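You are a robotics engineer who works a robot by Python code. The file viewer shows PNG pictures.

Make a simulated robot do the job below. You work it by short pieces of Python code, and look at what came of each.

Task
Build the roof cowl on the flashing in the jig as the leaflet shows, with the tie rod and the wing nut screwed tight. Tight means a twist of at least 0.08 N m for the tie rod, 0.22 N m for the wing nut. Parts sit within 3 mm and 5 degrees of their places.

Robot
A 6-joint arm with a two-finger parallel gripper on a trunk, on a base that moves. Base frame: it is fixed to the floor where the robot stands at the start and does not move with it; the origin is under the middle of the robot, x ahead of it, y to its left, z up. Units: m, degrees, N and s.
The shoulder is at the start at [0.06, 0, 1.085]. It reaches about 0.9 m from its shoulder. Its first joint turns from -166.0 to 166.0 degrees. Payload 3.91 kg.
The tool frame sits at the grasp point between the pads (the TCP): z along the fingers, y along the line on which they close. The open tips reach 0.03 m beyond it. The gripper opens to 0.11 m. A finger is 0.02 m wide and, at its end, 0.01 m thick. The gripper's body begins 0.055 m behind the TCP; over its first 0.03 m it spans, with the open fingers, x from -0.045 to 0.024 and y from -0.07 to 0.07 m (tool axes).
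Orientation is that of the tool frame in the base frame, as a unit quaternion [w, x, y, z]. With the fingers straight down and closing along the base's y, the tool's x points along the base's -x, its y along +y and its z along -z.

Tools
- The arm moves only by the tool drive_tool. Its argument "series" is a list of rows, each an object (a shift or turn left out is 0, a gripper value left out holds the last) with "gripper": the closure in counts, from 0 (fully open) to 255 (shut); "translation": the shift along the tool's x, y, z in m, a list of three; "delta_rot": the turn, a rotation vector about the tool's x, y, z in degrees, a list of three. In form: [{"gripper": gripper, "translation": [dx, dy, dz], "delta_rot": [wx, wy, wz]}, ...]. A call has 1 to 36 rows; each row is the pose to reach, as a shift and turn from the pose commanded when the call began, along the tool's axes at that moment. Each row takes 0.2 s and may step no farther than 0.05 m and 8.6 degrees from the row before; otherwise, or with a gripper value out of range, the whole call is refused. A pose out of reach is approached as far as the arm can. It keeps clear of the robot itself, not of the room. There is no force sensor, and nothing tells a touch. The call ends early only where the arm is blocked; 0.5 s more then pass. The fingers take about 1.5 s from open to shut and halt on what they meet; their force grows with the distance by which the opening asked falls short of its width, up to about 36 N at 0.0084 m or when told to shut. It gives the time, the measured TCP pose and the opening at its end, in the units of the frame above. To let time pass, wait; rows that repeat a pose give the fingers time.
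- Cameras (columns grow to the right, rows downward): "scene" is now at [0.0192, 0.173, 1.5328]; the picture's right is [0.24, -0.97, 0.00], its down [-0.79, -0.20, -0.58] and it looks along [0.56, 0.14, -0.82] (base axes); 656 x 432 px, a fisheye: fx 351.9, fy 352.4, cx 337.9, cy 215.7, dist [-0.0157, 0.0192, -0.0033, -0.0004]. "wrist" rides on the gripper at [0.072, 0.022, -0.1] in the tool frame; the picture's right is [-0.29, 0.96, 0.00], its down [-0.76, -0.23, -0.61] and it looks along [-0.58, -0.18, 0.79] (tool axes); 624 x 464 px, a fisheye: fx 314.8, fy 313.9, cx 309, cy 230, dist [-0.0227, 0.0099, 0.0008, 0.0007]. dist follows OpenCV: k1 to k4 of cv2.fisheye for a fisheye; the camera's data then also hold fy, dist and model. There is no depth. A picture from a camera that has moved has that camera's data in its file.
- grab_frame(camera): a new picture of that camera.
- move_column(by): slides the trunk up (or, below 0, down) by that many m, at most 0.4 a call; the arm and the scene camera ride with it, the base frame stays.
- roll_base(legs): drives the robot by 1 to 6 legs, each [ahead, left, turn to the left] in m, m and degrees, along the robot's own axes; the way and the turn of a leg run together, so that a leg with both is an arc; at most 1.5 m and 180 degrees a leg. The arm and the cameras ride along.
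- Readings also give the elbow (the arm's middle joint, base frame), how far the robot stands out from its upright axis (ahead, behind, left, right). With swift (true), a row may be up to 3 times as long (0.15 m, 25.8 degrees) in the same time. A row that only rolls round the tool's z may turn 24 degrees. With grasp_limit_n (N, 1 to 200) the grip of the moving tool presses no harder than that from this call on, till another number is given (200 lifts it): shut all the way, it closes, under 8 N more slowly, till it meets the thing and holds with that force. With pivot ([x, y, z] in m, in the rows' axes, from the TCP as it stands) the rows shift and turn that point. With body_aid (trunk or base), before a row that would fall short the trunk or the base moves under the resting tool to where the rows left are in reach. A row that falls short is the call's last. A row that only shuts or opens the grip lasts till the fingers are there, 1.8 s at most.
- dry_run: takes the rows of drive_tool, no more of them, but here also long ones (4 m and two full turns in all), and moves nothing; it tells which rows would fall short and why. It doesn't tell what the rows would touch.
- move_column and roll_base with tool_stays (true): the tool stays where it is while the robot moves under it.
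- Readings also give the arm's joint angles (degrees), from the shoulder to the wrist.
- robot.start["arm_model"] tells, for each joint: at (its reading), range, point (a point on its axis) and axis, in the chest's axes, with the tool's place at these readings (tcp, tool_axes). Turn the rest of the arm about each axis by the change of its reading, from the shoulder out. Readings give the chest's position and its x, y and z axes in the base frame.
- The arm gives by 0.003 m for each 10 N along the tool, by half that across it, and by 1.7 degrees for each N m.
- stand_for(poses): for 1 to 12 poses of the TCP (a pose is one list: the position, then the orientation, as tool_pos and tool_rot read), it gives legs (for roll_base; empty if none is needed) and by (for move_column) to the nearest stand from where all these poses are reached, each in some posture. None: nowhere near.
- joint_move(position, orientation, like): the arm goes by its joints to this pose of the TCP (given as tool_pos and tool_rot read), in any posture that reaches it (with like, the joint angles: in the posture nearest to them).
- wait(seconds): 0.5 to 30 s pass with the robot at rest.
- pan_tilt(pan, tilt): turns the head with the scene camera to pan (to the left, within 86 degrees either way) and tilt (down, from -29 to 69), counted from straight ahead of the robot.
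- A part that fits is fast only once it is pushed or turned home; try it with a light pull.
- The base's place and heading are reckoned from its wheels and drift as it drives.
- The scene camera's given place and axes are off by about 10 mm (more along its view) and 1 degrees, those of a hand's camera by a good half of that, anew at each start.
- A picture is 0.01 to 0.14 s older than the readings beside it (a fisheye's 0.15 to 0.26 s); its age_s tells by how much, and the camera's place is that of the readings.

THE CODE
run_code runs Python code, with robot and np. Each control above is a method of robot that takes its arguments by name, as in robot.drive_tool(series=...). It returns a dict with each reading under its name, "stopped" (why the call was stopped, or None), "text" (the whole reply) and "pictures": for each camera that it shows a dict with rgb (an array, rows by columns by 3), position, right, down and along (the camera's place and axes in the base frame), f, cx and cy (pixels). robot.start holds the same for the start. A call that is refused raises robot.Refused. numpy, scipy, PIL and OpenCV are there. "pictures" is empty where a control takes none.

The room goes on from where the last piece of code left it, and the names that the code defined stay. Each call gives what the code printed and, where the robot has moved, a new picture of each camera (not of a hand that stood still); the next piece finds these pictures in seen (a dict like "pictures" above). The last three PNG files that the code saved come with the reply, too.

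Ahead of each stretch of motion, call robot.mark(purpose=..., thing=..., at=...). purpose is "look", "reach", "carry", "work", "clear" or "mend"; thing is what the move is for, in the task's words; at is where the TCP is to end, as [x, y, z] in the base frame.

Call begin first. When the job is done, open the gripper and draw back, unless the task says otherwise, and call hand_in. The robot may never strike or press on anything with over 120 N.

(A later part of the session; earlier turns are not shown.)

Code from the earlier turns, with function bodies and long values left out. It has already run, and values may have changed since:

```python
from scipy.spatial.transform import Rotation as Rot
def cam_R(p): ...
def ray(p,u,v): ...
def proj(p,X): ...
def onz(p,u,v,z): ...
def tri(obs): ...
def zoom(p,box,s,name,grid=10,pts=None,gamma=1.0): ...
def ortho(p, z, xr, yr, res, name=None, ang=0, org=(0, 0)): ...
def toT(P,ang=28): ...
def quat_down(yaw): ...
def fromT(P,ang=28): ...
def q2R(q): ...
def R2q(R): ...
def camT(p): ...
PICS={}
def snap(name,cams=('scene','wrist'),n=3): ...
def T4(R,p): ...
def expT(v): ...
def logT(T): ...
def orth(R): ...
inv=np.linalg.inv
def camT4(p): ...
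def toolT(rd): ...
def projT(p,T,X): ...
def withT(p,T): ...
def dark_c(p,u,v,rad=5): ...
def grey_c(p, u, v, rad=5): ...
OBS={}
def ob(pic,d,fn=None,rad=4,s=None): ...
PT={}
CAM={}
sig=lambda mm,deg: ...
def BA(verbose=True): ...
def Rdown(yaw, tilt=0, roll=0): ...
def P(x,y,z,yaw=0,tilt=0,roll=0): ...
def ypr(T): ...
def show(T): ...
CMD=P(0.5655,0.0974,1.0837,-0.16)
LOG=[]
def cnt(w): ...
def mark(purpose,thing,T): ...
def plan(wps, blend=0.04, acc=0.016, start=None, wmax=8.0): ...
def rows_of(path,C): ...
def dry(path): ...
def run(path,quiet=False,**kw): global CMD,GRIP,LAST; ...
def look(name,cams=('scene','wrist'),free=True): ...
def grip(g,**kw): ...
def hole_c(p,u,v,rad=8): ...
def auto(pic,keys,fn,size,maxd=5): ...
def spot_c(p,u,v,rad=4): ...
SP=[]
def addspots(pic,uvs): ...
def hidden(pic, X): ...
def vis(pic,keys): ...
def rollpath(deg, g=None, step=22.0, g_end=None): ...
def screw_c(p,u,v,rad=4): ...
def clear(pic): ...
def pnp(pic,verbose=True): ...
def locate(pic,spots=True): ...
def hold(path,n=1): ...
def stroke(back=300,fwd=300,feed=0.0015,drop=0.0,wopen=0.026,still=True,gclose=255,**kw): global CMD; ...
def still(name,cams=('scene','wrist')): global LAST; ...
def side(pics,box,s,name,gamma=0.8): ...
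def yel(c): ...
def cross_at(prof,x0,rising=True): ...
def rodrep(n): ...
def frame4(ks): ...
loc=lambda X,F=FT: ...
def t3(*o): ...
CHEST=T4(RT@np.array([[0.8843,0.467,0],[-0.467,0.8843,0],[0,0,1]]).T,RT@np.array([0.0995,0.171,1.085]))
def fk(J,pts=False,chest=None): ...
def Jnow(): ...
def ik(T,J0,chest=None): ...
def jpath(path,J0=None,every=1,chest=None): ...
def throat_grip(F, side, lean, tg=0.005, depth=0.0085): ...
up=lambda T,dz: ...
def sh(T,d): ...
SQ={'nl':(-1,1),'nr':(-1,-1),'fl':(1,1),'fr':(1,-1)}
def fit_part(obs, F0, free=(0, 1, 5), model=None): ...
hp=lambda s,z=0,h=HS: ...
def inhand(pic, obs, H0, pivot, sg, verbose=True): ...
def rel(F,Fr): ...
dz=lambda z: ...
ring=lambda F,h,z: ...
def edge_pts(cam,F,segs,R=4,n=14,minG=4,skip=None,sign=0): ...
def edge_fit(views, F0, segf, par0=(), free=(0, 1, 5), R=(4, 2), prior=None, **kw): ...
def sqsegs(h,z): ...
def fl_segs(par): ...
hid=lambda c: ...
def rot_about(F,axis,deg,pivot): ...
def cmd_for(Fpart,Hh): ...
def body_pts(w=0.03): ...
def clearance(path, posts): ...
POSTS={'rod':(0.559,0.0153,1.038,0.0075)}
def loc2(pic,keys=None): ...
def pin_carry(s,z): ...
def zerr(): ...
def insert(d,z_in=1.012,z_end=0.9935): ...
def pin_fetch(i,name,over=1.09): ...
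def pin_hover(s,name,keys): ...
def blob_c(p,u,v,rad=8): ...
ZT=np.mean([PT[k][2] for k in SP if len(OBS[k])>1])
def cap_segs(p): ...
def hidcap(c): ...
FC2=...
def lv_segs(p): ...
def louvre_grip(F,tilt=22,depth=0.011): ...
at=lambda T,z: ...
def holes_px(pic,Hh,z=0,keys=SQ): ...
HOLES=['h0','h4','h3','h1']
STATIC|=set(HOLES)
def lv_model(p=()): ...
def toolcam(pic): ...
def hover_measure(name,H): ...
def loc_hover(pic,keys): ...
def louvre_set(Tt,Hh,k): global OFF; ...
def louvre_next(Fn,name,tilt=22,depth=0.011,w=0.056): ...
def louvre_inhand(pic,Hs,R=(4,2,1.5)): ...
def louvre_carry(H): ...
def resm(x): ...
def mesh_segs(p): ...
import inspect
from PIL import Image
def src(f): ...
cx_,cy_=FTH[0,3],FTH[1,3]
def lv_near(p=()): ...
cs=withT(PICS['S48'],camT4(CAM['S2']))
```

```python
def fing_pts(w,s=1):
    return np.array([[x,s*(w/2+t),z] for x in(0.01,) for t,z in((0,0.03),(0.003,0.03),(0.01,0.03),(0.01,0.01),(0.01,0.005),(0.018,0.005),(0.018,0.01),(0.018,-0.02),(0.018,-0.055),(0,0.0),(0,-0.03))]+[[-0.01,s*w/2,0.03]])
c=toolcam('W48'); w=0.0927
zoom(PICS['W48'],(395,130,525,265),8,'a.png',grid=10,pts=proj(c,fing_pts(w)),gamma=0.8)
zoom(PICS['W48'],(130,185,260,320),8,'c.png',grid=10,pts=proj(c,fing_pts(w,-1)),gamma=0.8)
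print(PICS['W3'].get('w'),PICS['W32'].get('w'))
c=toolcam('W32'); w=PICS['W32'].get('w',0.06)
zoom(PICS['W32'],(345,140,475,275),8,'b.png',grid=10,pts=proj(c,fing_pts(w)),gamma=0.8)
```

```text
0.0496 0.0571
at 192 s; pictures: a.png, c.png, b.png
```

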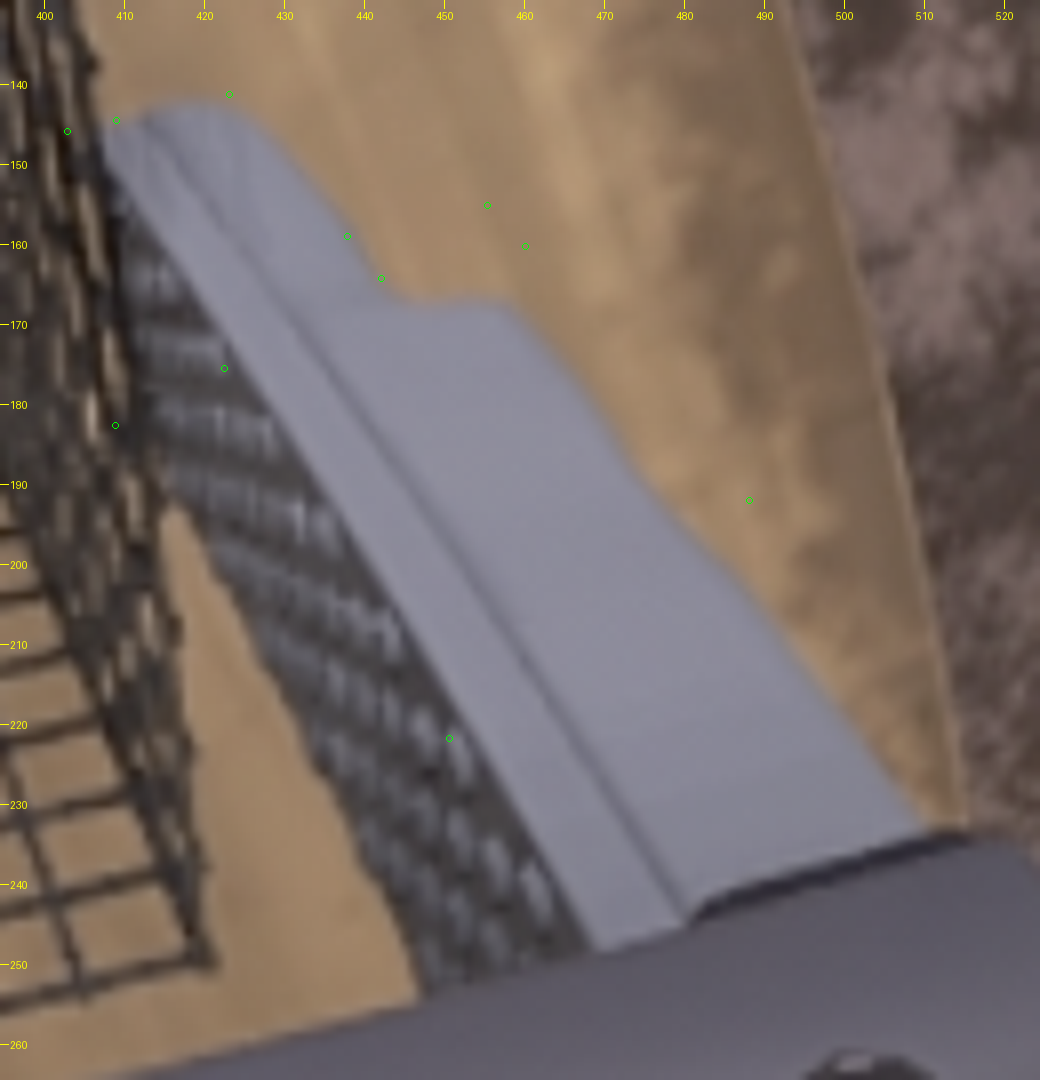

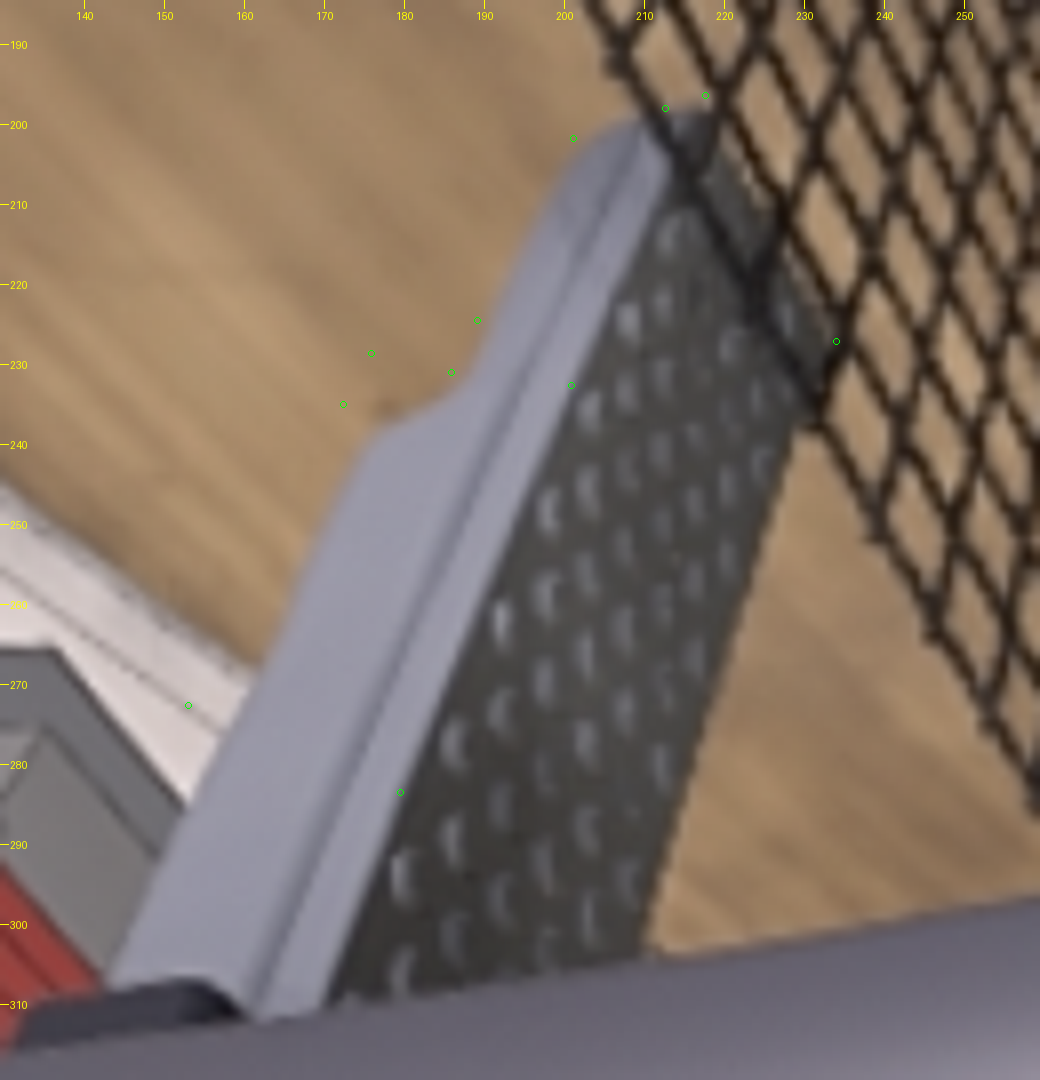

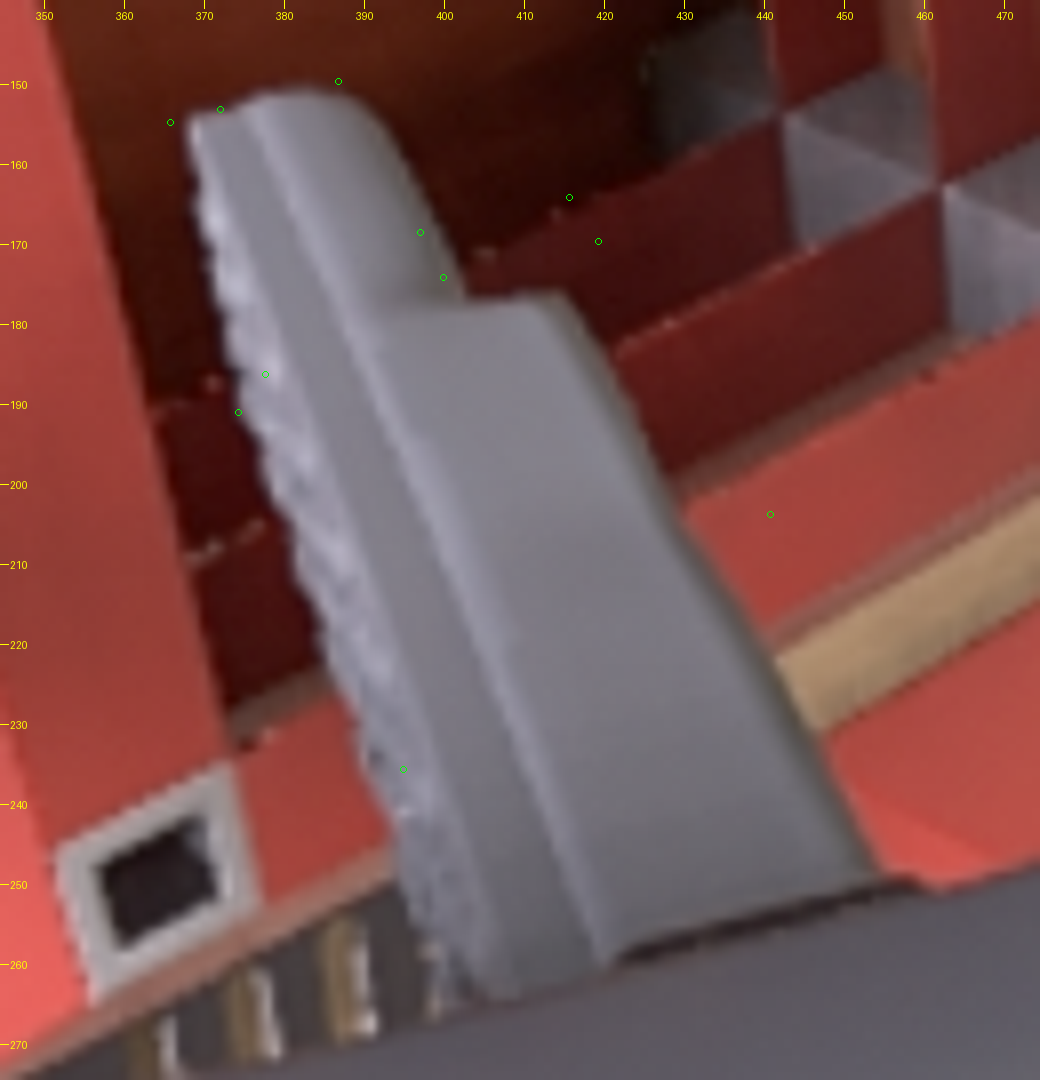

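```python
from scipy.spatial.transform import Slerp, RotationSpline
def Rz_(a): return Rot.from_euler('z',a,degrees=True).as_matrix()
def Ry_(a): return Rot.from_euler('y',a,degrees=True).as_matrix()
def Rx_(a): return Rot.from_euler('x',a,degrees=True).as_matrix()
RB0=np.array([[0,1,0],[1,0,0],[0,0,-1.]]).T     # columns: tool x = left, y = ahead, z = down
def Rfing(lean,psi=0,slant=0): return Rz_(psi)@Ry_(-lean)@RB0@Ry_(slant)
print(Rfing(50,0,20).round(2))
def hand_pts(w):
    B=[[x,y,z] for x in(-0.024,0,0.024) for y in np.linspace(-0.057,0.057,9) for z in (-0.055,-0.075,-0.1,-0.125)]
    B+=[[-0.045,y,z] for y in (-0.025,0,0.025) for z in(-0.055,-0.085)]
    B+=[[0.07+a,0.021+b,-0.1+c] for a in(-0.02,0.025) for b in(-0.022,0.022) for c in(-0.03,0.015)]
    B+=[[0.045*np.cos(a),0.045*np.sin(a),z] for a in np.linspace(0,2*np.pi,12,endpoint=False) for z in(-0.14,-0.17,-0.205,-0.25)]
    Fg=lambda s:np.array([[x,s*(w/2+t),z] for x in(-0.01,0,0.01) for t,z in((0,0.03),(0,0.02),(0,0.01),(0,0),(0,-0.02),(0,-0.05),(0.01,0.03),(0.015,0.001),(0.018,-0.055))])
    return np.array(B),Fg(-1),Fg(1)
def cap_h(P3):   # height of points above the cap's outer surface (cap frame); inf outside its outline
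    r=np.maximum(abs(P3[:,0]),abs(P3[:,1])); z=np.interp(r,[0,0.0163,0.066,0.092],[0.039,0.039,0.016,0])
    return np.where(r<0.094,P3[:,2]-z,np.inf)
YAWB=-1.4; RIMZ=0.0045
def cap_pose(xw,yc,th):
    # cap pushed to the wall at xw, near rim raised by th degrees
    W0=T4(Rz_(YAWB),[xw,yc,ZT]); R=Ry_(th)
    zf=max(RIMZ-0.026*np.sin(np.radians(th)),0.001)
    return W0@T4(R,[0,0,zf])@T4(np.eye(3),[-0.092,0,0])
def tool_at(Fc,Rw,d,w,yc=-0.003):
    N=(Fc@np.r_[-0.092,yc,-0.0005,1])[:3]; R=Rz_(YAWB)@Rw
    return T4(R,N-R@np.array([-0.01,-w/2,0.03-d]))
SL=20
keys=[(0,Rfing(10,50),0.0023,0.10),(4,Rfing(20,42,3),0.0023,0.10),(8,Rfing(36,22,10),0.004,0.10),(13,Rfing(52,4,SL-2),0.010,0.10),(22,Rfing(64,0,SL),0.018,0.08),(33,Rfing(72,0,SL),0.024,0.05),(45,Rfing(76.6,0,SL),0.027,0.02)]
def report(Fc,T,w,J):
    B,Lo,Up=hand_pts(w); X=lambda p:p@T[:3,:3].T+T[:3,3]; Cc=lambda p:X(p)@inv(Fc)[:3,:3].T+inv(Fc)[:3,3]
    A=X(np.r_[B,Lo,Up]); rack=A[(A[:,0]>0.745)&(A[:,0]<0.805)&(A[:,1]>-0.115)&(A[:,1]<0.14)]
    cow=A[(abs(A[:,0]-0.5587)<0.10)&(abs(A[:,1]-0.0144)<0.10)]
    J,e=ik(T,J)
    print('upper/cap %.1f body/cap %.1f bench %.1f rack %.0f wall x %.3f minx %.3f'%(cap_h(Cc(Up)).min()*1e3,cap_h(Cc(B)).min()*1e3,(A[:,2].min()-ZT)*1e3,(rack[:,2].min()-0.854)*1e3 if len(rack) else 999,A[:,0].max(),A[:,0].min()),len(cow),'J',J.round(0),round(e,4))
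    return J
J=Jnow()
for th,Rw,d,w in keys:
    Fc=cap_pose(1.083,-0.078,th); T=tool_at(Fc,Rw,d,w); print(th,T[:3,3].round(3),end=' '); J=report(Fc,T,w,J)
Fc=cap_pose(1.083,-0.078,45); Tp=tool_at(Fc,Rfing(76.6,0,SL),0.027,0.002); HC0=inv(Tp)@Fc
FCS=T4(Rz_(-2.5),[0.5587,0.0144,0.9875]); Tpl=FCS@inv(HC0); print('place tool',Tpl.round(3))
Jp=J.copy()
for bx,by,bz in [(-0.25,0,0),(-0.3,0,0),(-0.35,0,0),(-0.25,0.1,0),(-0.2,0.15,0),(-0.25,0,-0.1),(-0.2,0,-0.15),(-0.17,0.1,-0.15),(-0.17,0,-0.2)]:
    Ch=CHEST.copy(); Ch[:3,3]+=[bx,by,bz]; Jq,e=ik(Tpl,np.r_[Jp[0],30,110,Jp[3],100,Jp[5]],Ch); _,pp=fk(Jq,True,Ch); print((bx,by,bz),Jq.round(0),round(e,4),'elbow',pp[2].round(2),'wrist',pp[4].round(3))
```

```text
[[-0.26  0.64  0.72]
 [ 0.94  0.    0.34]
 [ 0.22  0.77 -0.6 ]]
0 [ 0.921 -0.037  0.859] upper/cap 2.8 body/cap 59.9 bench -0.0 rack 999 wall x 0.971 minx 0.834 0 J [14. 87. 11.  9. 78. 26.] 0.0
4 [ 0.922 -0.046  0.878] upper/cap 17.8 body/cap 74.7 bench 9.4 rack 999 wall x 0.978 minx 0.823 0 J [17. 82. 20. 20. 71. 26.] 0.0
8 [ 0.922 -0.063  0.897] upper/cap 32.0 body/cap 88.0 bench 17.0 rack 198 wall x 0.986 minx 0.762 0 J [22. 74. 38. 40. 54. 24.] 0.0
13 [ 0.917 -0.073  0.914] upper/cap 58.7 body/cap inf bench 28.2 rack 78 wall x 0.979 minx 0.703 0 J [24. 69. 55. 72. 40.  2.] 0.0
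22 [ 0.917 -0.072  0.931] upper/cap 64.3 body/cap inf bench 53.1 rack 70 wall x 0.967 minx 0.680 0 J [ 25.  68.  61.  97.  41. -23.] 0.0
33 [ 0.928 -0.07   0.946] upper/cap 48.2 body/cap inf bench 84.3 rack 74 wall x 0.969 minx 0.683 0 J [ 25.  69.  61. 108.  45. -34.] 0.0
45 [ 0.949 -0.069  0.961] upper/cap 23.0 body/cap inf bench 96.6 rack 101 wall x 0.984 minx 0.701 0 J [ 24.  71.  56. 111.  46. -36.] 0.0
place tool [[-0.25  -0.523  0.815  0.461]
 [ 0.952  0.023  0.307  0.024]
 [-0.179  0.852  0.492  0.985]
 [ 0.     0.     0.     1.   ]]
(-0.25, 0, 0) [ 24.  73. 101. 137. 115. -97.] 0.0 elbow [ 0.29 -0.04  1.22] wrist [ 0.294 -0.039  0.884]
(-0.3, 0, 0) [ 21.  74.  92. 142. 109. -92.] 0.0 elbow [ 0.25 -0.02  1.22] wrist [ 0.294 -0.039  0.884]
(-0.35, 0, 0) [ 19.  75.  83. 145. 102. -88.] 0.0 elbow [ 0.2  -0.01  1.21] wrist [ 0.294 -0.039  0.884]
(-0.25, 0.1, 0) [ 37.  74.  91. 128. 111. -88.] 0.0 elbow [ 0.25 -0.    1.22] wrist [ 0.294 -0.039  0.884]
(-0.2, 0.15, 0) [ 48.  74.  92. 118. 113. -87.] 0.0 elbow [0.26 0.   1.22] wrist [ 0.294 -0.039  0.884]
(-0.25, 0, -0.1) [ 24.  56. 108. 140. 108. -90.] 0.0 elbow [ 0.24 -0.01  1.22] wrist [ 0.294 -0.039  0.884]
(-0.2, 0, -0.15) [ 28.  45. 119. 136. 108. -89.] 0.0 elbow [ 0.24 -0.01  1.21] wrist [ 0.294 -0.039  0.884]
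(-0.17, 0.1, -0.15) [ 46.  47. 112. 122. 109. -81.] 0.0 elbow [0.23 0.03 1.21] wrist [ 0.294 -0.039  0.884]
(-0.17, 0, -0.2) [ 31.  33. 124. 135. 104. -84.] 0.0 elbow [0.21 0.01 1.21] wrist [ 0.294 -0.039  0.884]
at 192 s; pictures: none, as the robot has not moved
```

```python
Tk0=tool_at(FC2,Rfing(10,50),0.0023,0.10,yc=0.0)
Thov=sh(Tk0,[-0.006,0,0.022])
g100=cnt(0.10); print(g100, show(Thov))
Tup=P(cx_,cy_,1.085,-2.55)
Tmid=T4(Thov[:3,:3],[0.845,-0.037,1.04])
rel_=[(CMD.copy(),g100)]
path=plan([(Tup,0.025,g100),(Tmid,0.045,g100),(Thov,0.03,g100)],blend=[0.03,0.06])
path=[(T,g100) for T,g in path]
print(dry(path),len(path)); print(clearance(path,POSTS))
for T,g in path:
    B,Lo,Up=hand_pts(0.10); A=np.r_[B,Lo,Up]@T[:3,:3].T+T[:3,3]
    rack=A[(A[:,0]>0.745)&(A[:,0]<0.808)&(A[:,1]>-0.115)&(A[:,1]<0.14)]; stv=A[(A[:,0]>0.65)&(A[:,0]<0.88)&(A[:,1]>0.15)]
    print(T[:3,3].round(3),round(rack[:,2].min()-0.854,3) if len(rack) else None,len(stv),round(cap_h(A@inv(FC2)[:3,:3].T+inv(FC2)[:3,3]).min(),3),end=' | ')
```

```text
23 [ 0.871  -0.0346  0.8809] ypr [-41.4   0.   10. ]
every row is in reach 17
{'rod': 0.037, 'nr': 0.045, 'nl': 0.044, 'fr': 0.043, 'fl': 0.044}
[0.559 0.014 1.025] None 0 inf | [0.559 0.014 1.047] None 0 inf | [0.561 0.014 1.069] None 0 inf | [0.574 0.012 1.08 ] None 0 inf | [0.61  0.005 1.077] None 0 inf | [ 0.653 -0.002  1.07 ] None 0 inf | [ 0.696 -0.01   1.063] None 0 inf | [ 0.739 -0.018  1.057] 0.178 0 inf | [ 0.782 -0.026  1.05 ] 0.158 0 inf | [ 0.82  -0.032  1.038] 0.145 0 0.19 | [ 0.839 -0.035  1.02 ] 0.127 0 0.165 | [ 0.85  -0.036  0.998] 0.104 0 0.142 | [ 0.856 -0.036  0.97 ] 0.104 0 0.114 | [ 0.861 -0.035  0.941] 0.129 0 0.086 | [ 0.866 -0.035  0.912] 0.1 0 0.057 | [ 0.87  -0.035  0.889] 0.099 0 0.034 | [ 0.871 -0.035  0.881] 0.091 0 0.026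 |
at 192 s; pictures: scene, wrist
```

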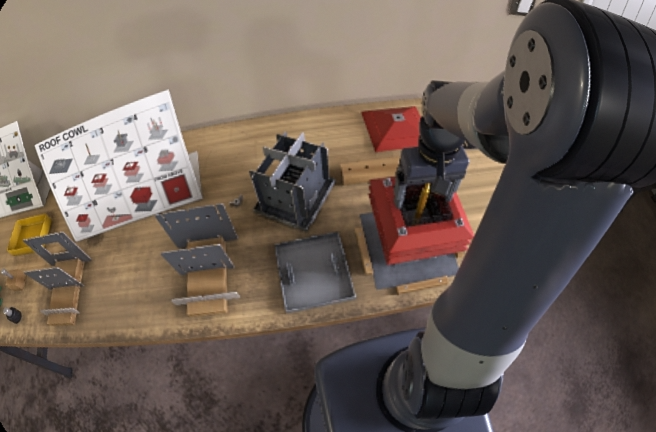

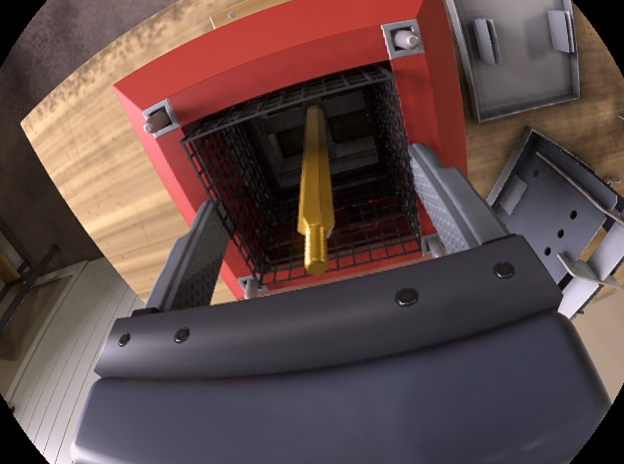

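```python
Tup=P(cx_,cy_,1.06,-2.55)
mark('clear','bird mesh',Tup)
run([(CMD.copy(),g100)]+[(T,g100) for T,g in plan([(Tup,0.025,g100)])])
look('51',('wrist',))
mark('reach','cap',Tk0)
path=plan([(P(cx_+0.01,cy_,1.09,-2.55),0.03,g100),(Tmid,0.045,g100),(Thov,0.03,g100)],blend=[0.03,0.06])
print(clearance(path,POSTS))
run(path)
still('52')
Image.fromarray(PICS['W51']['rgb']).save('a.png')
Image.fromarray(PICS['W52']['rgb']).resize((1248,928),Image.LANCZOS).save('w.png')
```

```text
t 193.5 rows 5 cmd [0.5587 0.0144 1.06  ] ypr [-2.55 -0.    0.  ] err mm [-2.   0.4  0.1] deg [-0.3   0.2  -0.16] w 0.0995 J [14.8, 13.7, 0.0, 103.7, -0.3, 62.7, -12.1] trunk 0.065 
cam-read err mm [ 0.4 -0.5 -0.6] [-0.38 -0.12 -0.01]
{'rod': 0.042, 'nr': 0.063, 'nl': 0.063, 'fr': 0.048, 'fl': 0.058}
t 197.4 rows 15 cmd [ 0.871  -0.0346  0.8809] ypr [-41.4   0.   10. ] err mm [-1.6  1.  -0.7] deg [ 0.03  0.15 -0.08] w 0.0995 J [14.6, 71.5, 0.0, 39.0, 9.7, 65.4, 23.1] trunk 0.065 
cam-read err mm [ 0.3  0.7 -0.9] [-0.19  0.14 -0.08]
at 198 s; pictures: scene, wrist, a.png, w.png
```

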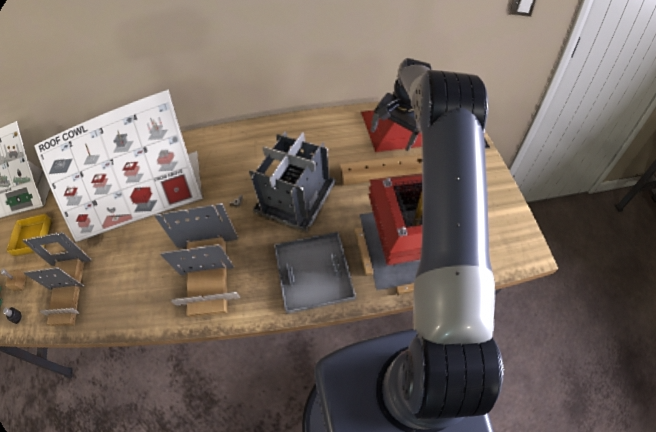

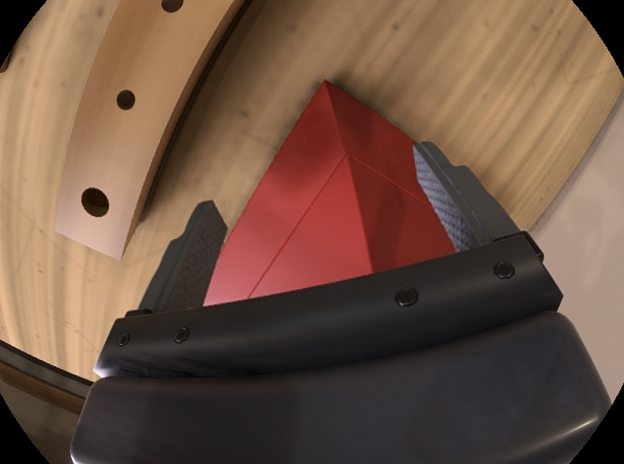

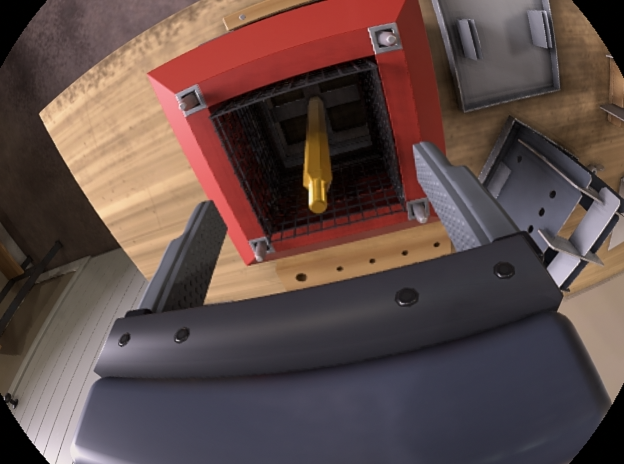

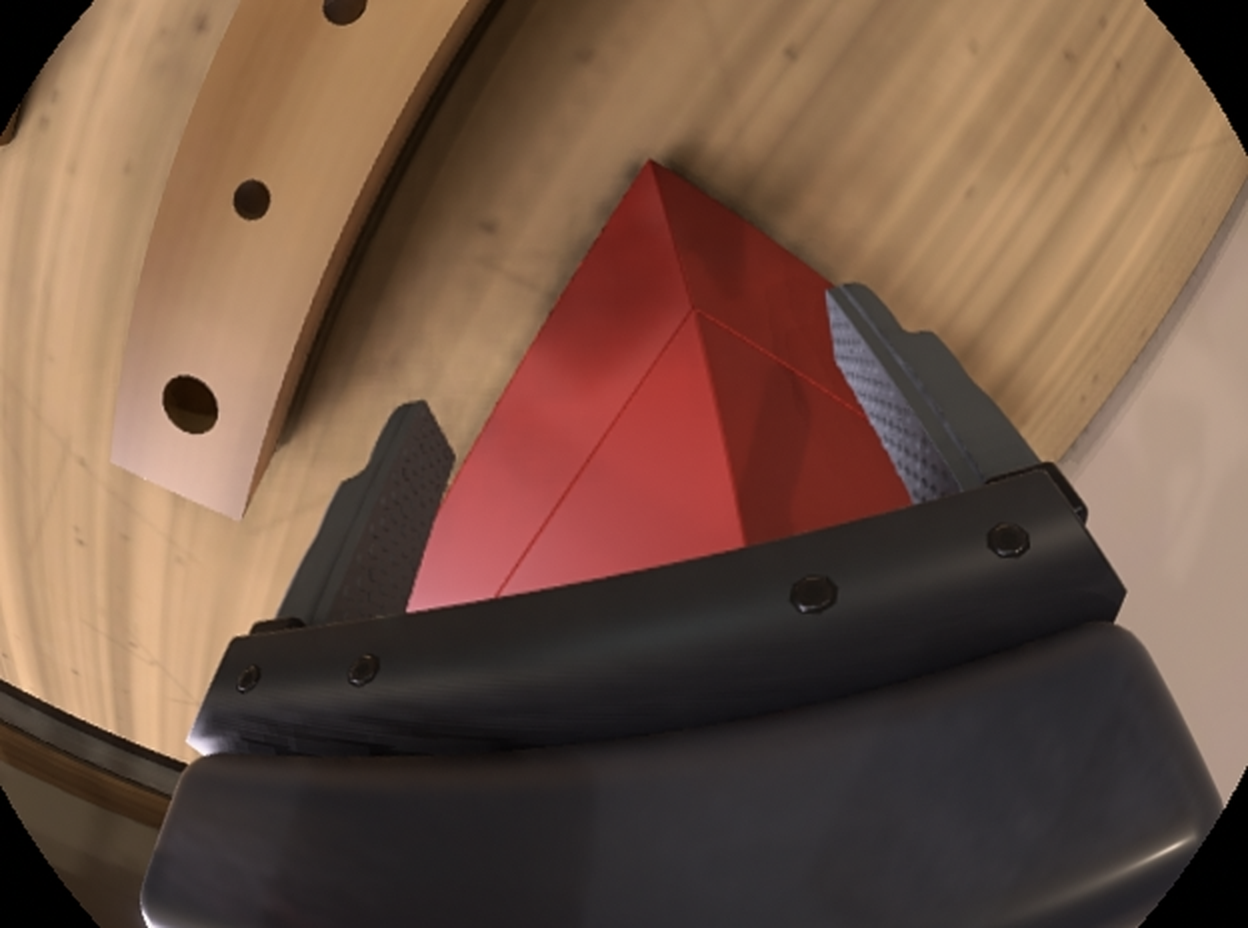

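```python
print([k for k in HOLES], [k for k in SP], STATIC)
PICS['W52']['w']=0.0995
Tt=loc2('W52')
c=CAM['W52']
pts=ring(FC2,0.0919,0)+ring(FC2,0.066,0.015)+[PT[k] for k in SP if k in PT]+[PT[k] for k in HOLES if k in PT]
uv=proj(c,np.array(pts))
zoom(PICS['W52'],(40,0,624,330),2,'a.png',grid=20,pts=uv,gamma=0.7)
zoom(PICS['W52'],(190,60,440,320),4,'b.png',grid=10,pts=uv,gamma=0.7)
for u,v in [(624,90),(590,147),(560,190),(531,229)]: print(onz(c,u,v,ZT).round(4))
print(OBS.keys())
```

```text
['h0', 'h4', 'h3', 'h1'] ['k0', 'k2', 'k3', 'k4', 'k5', 'k6', 'k7', 'k8', 'k9', 'k10', 'k11', 'k12', 'k13'] {'h1', 'sH', 'sA', 'sB', 'sE', 'h3', 'sC', 'sD', 'h0', 'h4', 'sF', 'sG'}
W52 {}
W52 {'h4': (-0.6, -1.0)}
W52 {'k0': (0.5, 0.2), 'k2': (0.5, -0.3), 'k8': (0.4, -0.3), 'k10': (0.5, 0.1), 'k12': (0.6, -0.1)}
W52 n 6 rms 0.10 []
  true [ 0.8697 -0.034   0.8799] ypr [-41.53  -0.1    9.83] true-cmd mm [-1.3  0.5 -0.9]
[1.0965 0.2048 0.8189]
[1.0923 0.1254 0.8189]
[1.0891 0.0703 0.8189]
[1.0888 0.0226 0.8189]
dict_keys(['sA', 'sB', 'sC', 'sD', 'sE', 'sF', 'sH', 'sG', 't_nl', 't_nr', 't_fl', 't_fr', 'l_nl', 'l_nr', 'l_fr', 'nut', 'l_fl', 'caph', 'f_nr', 'f_nl', 'f_fl', 'f_fr', 'p4', 'p3', 'p2', 'p1', 'rodtop', 'rodbot', 'u_nr', 'u_fr', 'u_fl', 'u_nl', 'tr_fr', 'tr_fl', 'lf_br', 'lf_tr', 'lf_tl', 'lf_bl', 'c_nr', 'c_nl', 'c_fr', 'ls_nr', 'ls_fr', 'ls_fl', 'cp_nr', 'cp_nl', 'cp_fl', 'cp_fr', 'b4', 'b3', 'b2', 'b1', 'c_fl', 'ls_nl', 'k0', 'k2', 'k3', 'k4', 'k5', 'k6', 'k7', 'x_nr', 'x_nl', 'x_fl', 'x_fr', 'h4', 'h3', 'h1', 'h0', 'k8', 'k9', 'k10', 'k11', 'k12', 'k13'])
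at 198 s; pictures: a.png, b.png
```

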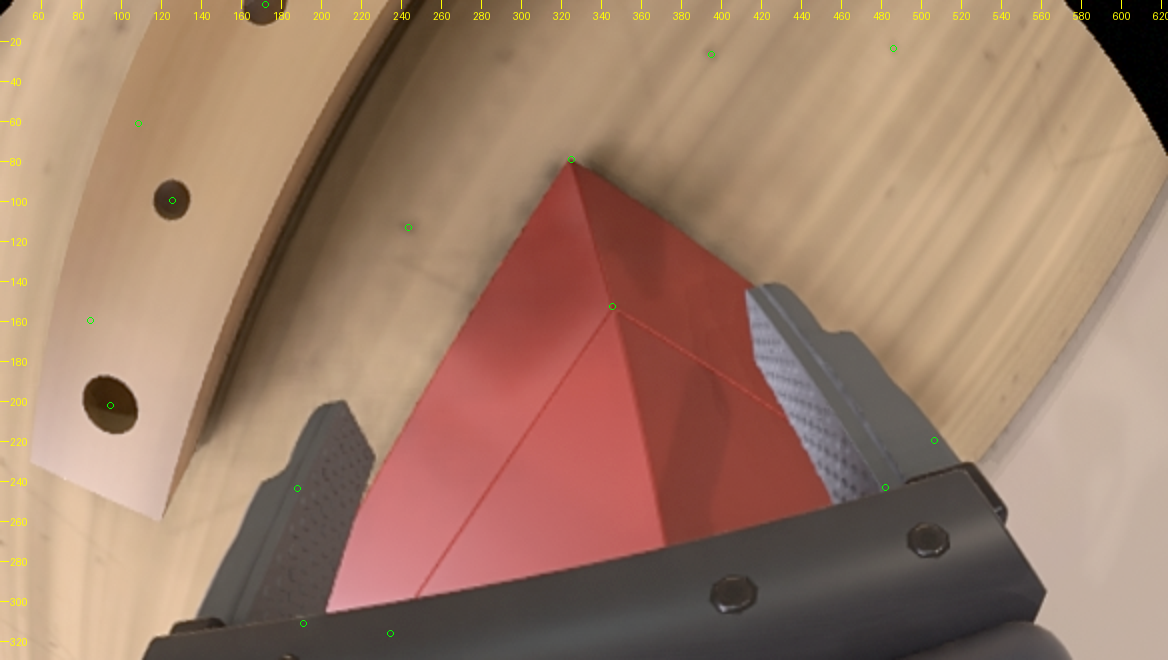

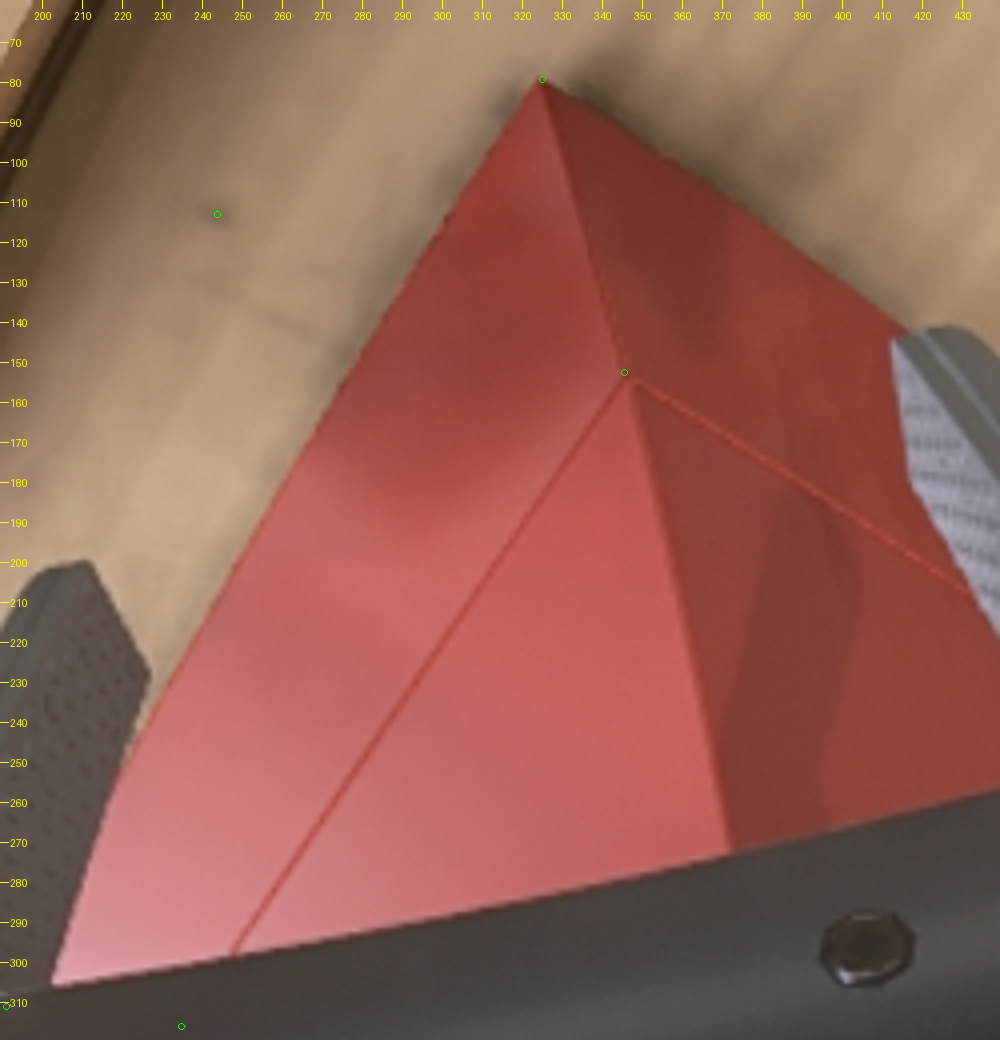

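```python
print(OBS['cp_nl'], PT.get('cp_nl'))
X=ring(FC2,0.0919,0)[list(SQ).index('nl')]; print(X)
views=['W52','W32','W37','W38','W41','W42','W43','W3','W21','W22']
tiles=[]
for k in views:
    c=CAM[k]; uv=proj(c,np.array([X,X+[0,0,0.003],X-[0,0,0.0045]])); u,v=uv[0]
    print(k,uv.round(1).tolist(),'BA' if 'toolBA' in c else '')
    if 12<u<612 and 12<v<452:
        u0,v0=int(u)-12,int(v)-12
        zoom(PICS[k],(u0,v0,u0+25,v0+25),14,'t.png',grid=5,pts=uv,gamma=0.7); tiles.append(np.array(Image.open('t.png').convert('RGB')))
while len(tiles)%4: tiles.append(np.zeros_like(tiles[0]))
Image.fromarray(np.vstack([np.hstack(tiles[i:i+4]) for i in range(0,len(tiles),4)])).save('a.png')
```

```text
{'W3': (368.5, 220.3, 0.6)} None
[0.8573 0.0174 0.8234]
W52 [[325.0, 79.4], [326.3, 80.0], [323.3, 78.5]] BA
W32 [[536.5, 174.2], [538.2, 175.0], [534.0, 173.0]] BA
W37 [[549.3, 180.8], [551.0, 181.7], [546.7, 179.5]] BA
W38 [[560.9, 194.3], [562.7, 195.2], [558.2, 192.8]] 
W41 [[616.2, 224.1], [617.9, 225.6], [613.7, 221.9]] BA
W42 [[630.8, 238.4], [632.5, 240.0], [628.3, 235.9]] 
W43 [[617.2, 228.8], [618.9, 230.4], [614.7, 226.6]] 
W3 [[414.4, 136.5], [415.1, 137.4], [413.3, 135.3]] BA
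W21 [[385.6, 184.0], [386.2, 185.5], [384.6, 181.7]] BA
W22 [[396.3, 206.2], [397.1, 208.1], [395.2, 203.3]] BA
at 198 s; pictures: t.png, a.png
```

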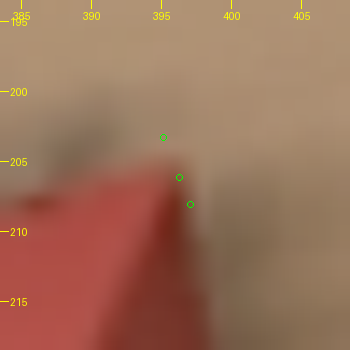

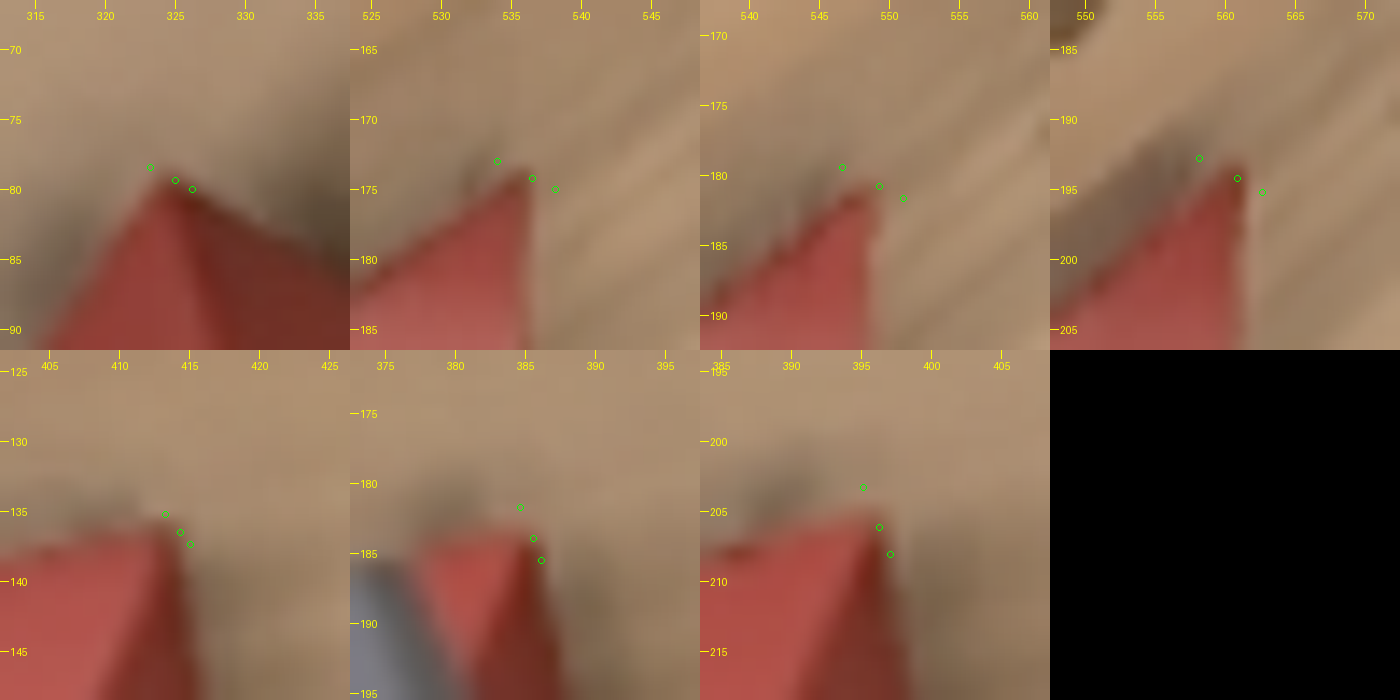

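```python
def rim_segs(p): 
    h=0.092
    return [([-h,h,0],[-h,0,0]),([-h,0,0],[-h,-h,0]),([-h,h,0],[0,h,0])]
for vs in (['W52','W21','W22'],['W52','W3','W21','W22','W27','W29'],['W52','W32','W37']):
    F,_,D=edge_fit([(CAM[k],hid(k)) for k in vs],FC2,rim_segs,free=(0,1,2,5),R=(3,2))
    print(vs,'height',round((F[2,3]-ZT)*1e3,2))
print({k:PT[k].round(4).tolist() for k in SP if k in PT})
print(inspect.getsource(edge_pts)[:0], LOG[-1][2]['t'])
for C_,M_,r in LOG:
    if C_[2,3]<0.87: print(r['t'],show(C_),'err',((M_[:3,3]-C_[:3,3])*1e3).round(1),r['grip_width'])
```

```text
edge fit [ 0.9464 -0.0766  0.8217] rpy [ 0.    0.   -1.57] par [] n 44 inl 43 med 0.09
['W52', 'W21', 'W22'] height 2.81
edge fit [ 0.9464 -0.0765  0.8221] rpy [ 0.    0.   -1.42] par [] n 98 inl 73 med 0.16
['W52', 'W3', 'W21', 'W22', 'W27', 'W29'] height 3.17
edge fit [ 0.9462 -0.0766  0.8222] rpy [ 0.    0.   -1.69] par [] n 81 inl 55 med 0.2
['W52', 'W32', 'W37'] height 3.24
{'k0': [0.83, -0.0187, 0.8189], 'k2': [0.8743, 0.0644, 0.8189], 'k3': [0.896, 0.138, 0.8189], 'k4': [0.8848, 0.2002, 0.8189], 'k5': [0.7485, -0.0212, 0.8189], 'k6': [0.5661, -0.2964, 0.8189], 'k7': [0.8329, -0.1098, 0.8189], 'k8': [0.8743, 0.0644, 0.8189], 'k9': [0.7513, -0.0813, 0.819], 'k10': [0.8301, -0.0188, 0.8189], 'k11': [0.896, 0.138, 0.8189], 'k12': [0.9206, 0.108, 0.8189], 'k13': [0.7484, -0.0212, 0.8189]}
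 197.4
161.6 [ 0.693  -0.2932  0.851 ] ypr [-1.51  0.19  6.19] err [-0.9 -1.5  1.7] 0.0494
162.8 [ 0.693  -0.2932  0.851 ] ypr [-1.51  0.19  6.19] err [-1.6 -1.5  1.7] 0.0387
at 198 s; pictures: none, as the robot has not moved
```

```python
def wall_line(x0,z,ys): return np.array([[x0+np.tan(np.radians(1.4))*(y+0.077),y,z] for y in ys])
ys=np.linspace(-0.9,-0.4,6)
for k,fn in (('W32','a.png'),('W37','b.png')):
    c=CAM[k]
    pts=np.r_[wall_line(1.085,0,ys),wall_line(1.065,0,ys),wall_line(1.085,0.1,ys)]
    zoom(PICS[k],(110,190,250,300),8,fn,grid=10,pts=proj(c,pts),gamma=0.7)
zoom(PICS['W52'],(520,90,624,240),7,'c.png',grid=10,pts=proj(CAM['W52'],wall_line(1.085,ZT,np.linspace(0,0.2,9))),gamma=1.2)
```

```text
at 198 s; pictures: a.png, b.png, c.png
```

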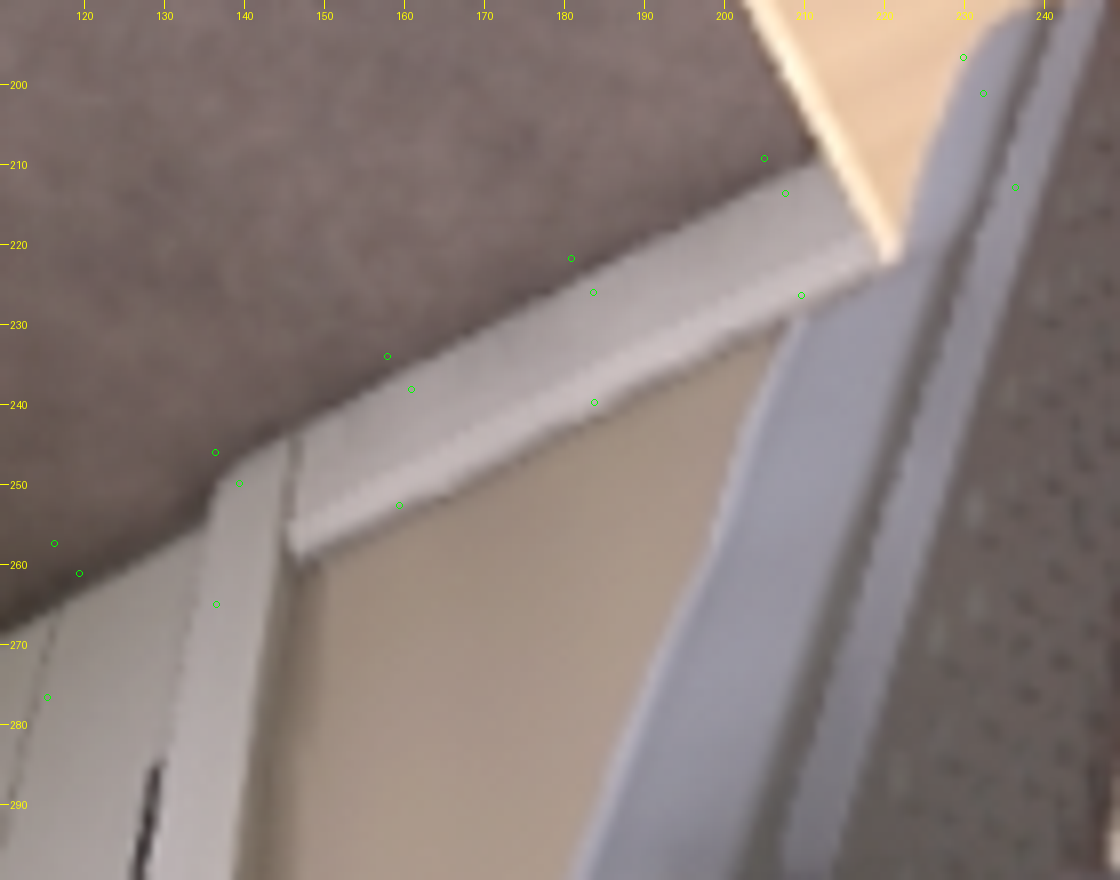

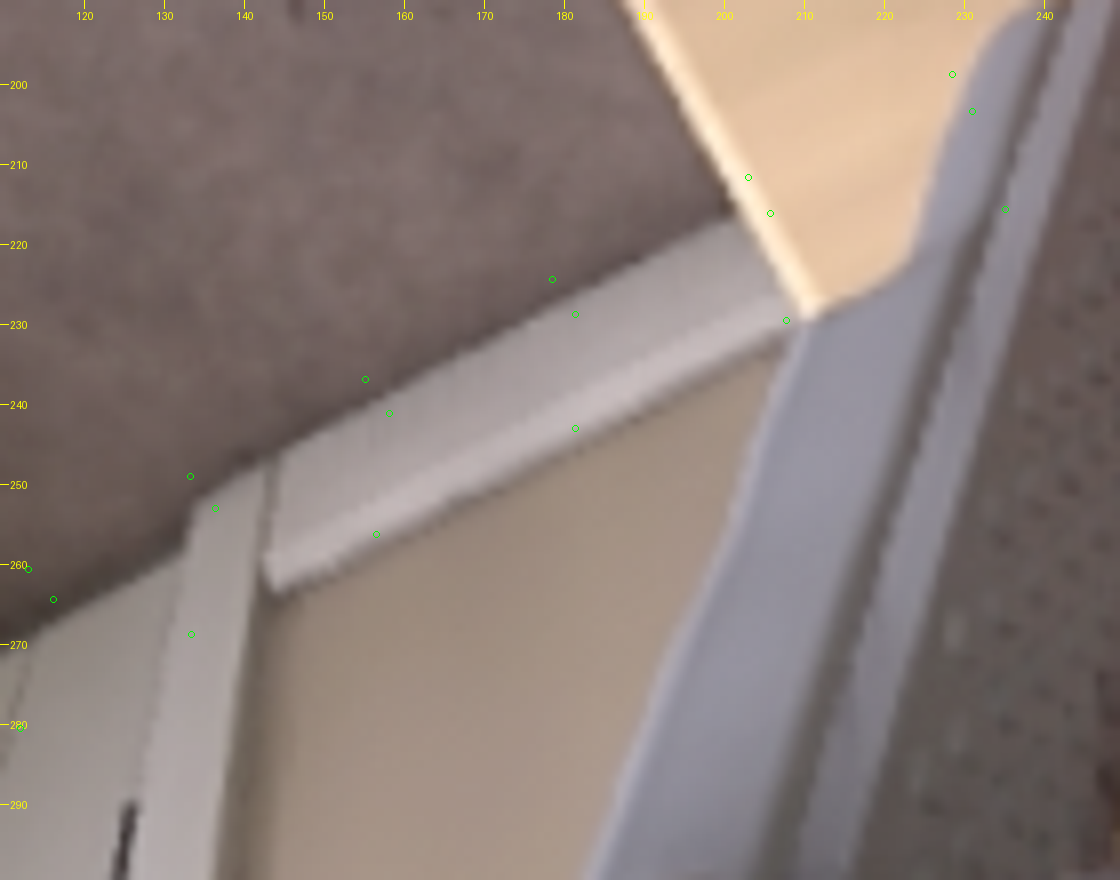

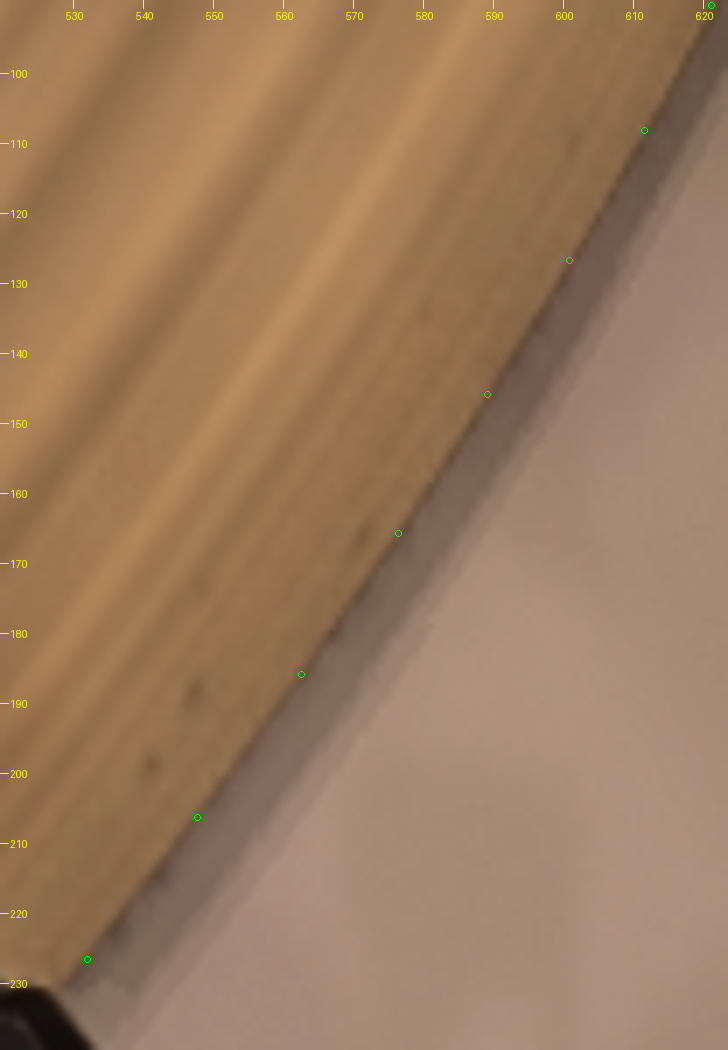

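```python
FC3=T4(Rz_(-1.5),[0.9464,-0.0766,ZT+0.004]); WF=0.0995
def low_pose(xr,clr,Rw,yc=0.002,w=WF):
    # lower pad's leading edge at xr along the cap's axis (cap frame FC3), lowest corner clr above the bench
    R=FC3[:3,:3]@Rw; N=(FC3@np.r_[xr,yc,0,1])[:3]
    T=T4(R,N-R@np.array([-0.01,-w/2,0.03-0.003])); B,Lo,Up=hand_pts(w)
    return sh(T,[0,0,ZT+clr-(Lo@T[:3,:3].T+T[:3,3])[:,2].min()])
R0f=Rfing(6,60,1)
Tl=low_pose(-0.092-0.005,0.0002,R0f); report(FC3,Tl,WF,Jnow()); report(FC3,low_pose(-0.092,0,R0f),WF,Jnow())
OFFp=CMD[:3,3]-Tt[:3,3]; OFFR=CMD[:3,:3]@Tt[:3,:3].T; print(OFFp*1e3)
def tocmd(T): return T4(OFFR@T[:3,:3],T[:3,3]+OFFp)
path=plan([(tocmd(sh(Tl,[-0.001,0,0.008])),0.010,g100),(tocmd(Tl),0.004,g100)],blend=0.004)
for T,g in path: report(FC3,T,WF,Jnow())
run(path,grasp_limit_n=6)
still('53')
PICS['W53']['w']=WF; Tt=loc2('W53')
print('true - wanted mm',((Tt[:3,3]-Tl[:3,3])*1e3).round(1)); report(FC3,Tt,WF,Jnow())
c=CAM['W53']; pts=ring(FC3,0.092,0)+ring(FC3,0.066,0.015)+[PT[k] for k in SP if k in PT]+[PT[k] for k in HOLES if k in PT]
zoom(PICS['W53'],(40,0,624,330),2,'a.png',grid=20,pts=proj(c,np.array(pts)),gamma=0.7)
```

```text
upper/cap 5.2 body/cap 60.6 bench 0.2 rack 87 wall x 0.915 minx 0.779 0 J [13. 75. 36.  6. 68. 16.] 0.0
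upper/cap 5.0 body/cap 58.1 bench 0.0 rack 87 wall x 0.920 minx 0.784 0 J [13. 76. 33.  6. 69. 16.] 0.0
[ 1.2618 -0.5416  0.9287]
upper/cap 25.4 body/cap 82.9 bench 20.6 rack 109 wall x 0.919 minx 0.783 0 J [15. 72. 38.  9. 66. 22.] 0.0
upper/cap 23.5 body/cap 80.0 bench 18.6 rack 107 wall x 0.918 minx 0.783 0 J [14. 73. 38.  9. 66. 21.] 0.0
upper/cap 21.5 body/cap 77.2 bench 16.6 rack 104 wall x 0.917 minx 0.782 0 J [14. 73. 37.  8. 67. 20.] 0.0
upper/cap 19.5 body/cap 74.6 bench 14.6 rack 102 wall x 0.917 minx 0.781 0 J [14. 73. 37.  8. 68. 19.] 0.0
upper/cap 17.5 body/cap 73.0 bench 12.6 rack 100 wall x 0.916 minx 0.780 0 J [14. 74. 36.  7. 68. 17.] 0.0
upper/cap 15.5 body/cap 71.4 bench 10.5 rack 98 wall x 0.915 minx 0.779 0 J [14. 74. 36.  7. 69. 16.] 0.0
upper/cap 12.8 body/cap 68.4 bench 7.8 rack 95 wall x 0.915 minx 0.779 0 J [13. 75. 36.  7. 69. 16.] 0.0
upper/cap 9.5 body/cap 64.8 bench 4.5 rack 92 wall x 0.916 minx 0.779 0 J [13. 75. 35.  7. 69. 15.] 0.0
upper/cap 6.0 body/cap 61.1 bench 1.0 rack 88 wall x 0.916 minx 0.780 0 J [13. 75. 35.  7. 68. 15.] 0.0
t 200.1 rows 9 cmd [ 0.867  -0.0279  0.8563] ypr [-31.27  -0.87   6.15] err mm [-1.2  0.6  1.1] deg [-0.15 -0.06  0.09] w 0.0995 J [13.4, 74.8, 0.0, 36.1, 6.5, 68.1, 15.3] trunk 0.065 
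cam-read err mm [ 0.1 -1.5  0.5] [-0.27 -0.09  0.18]
W53 {}
W53 {'h0': (0.1, -0.7), 'h4': (0.5, -1.5)}
W53 {'k0': (0.6, 0.5), 'k2': (0.2, 0.0), 'k3': (-0.1, -0.5), 'k8': (0.2, 0.0), 'k10': (0.6, 0.4), 'k11': (-0.2, -0.5), 'k12': (0.2, 0.1)}
W53 n 9 rms 0.21 []
  true [ 0.8656 -0.0281  0.8568] ypr [-31.23  -0.83   6.08] true-cmd mm [-1.4 -0.2  0.5]
true - wanted mm [-0.1 -0.8  1.4]
upper/cap 6.3 body/cap 62.2 bench 1.6 rack 89 wall x 0.915 minx 0.778 0 J [13. 75. 36.  6. 68. 15.] 0.0
at 201 s; pictures: scene, wrist, a.png
```

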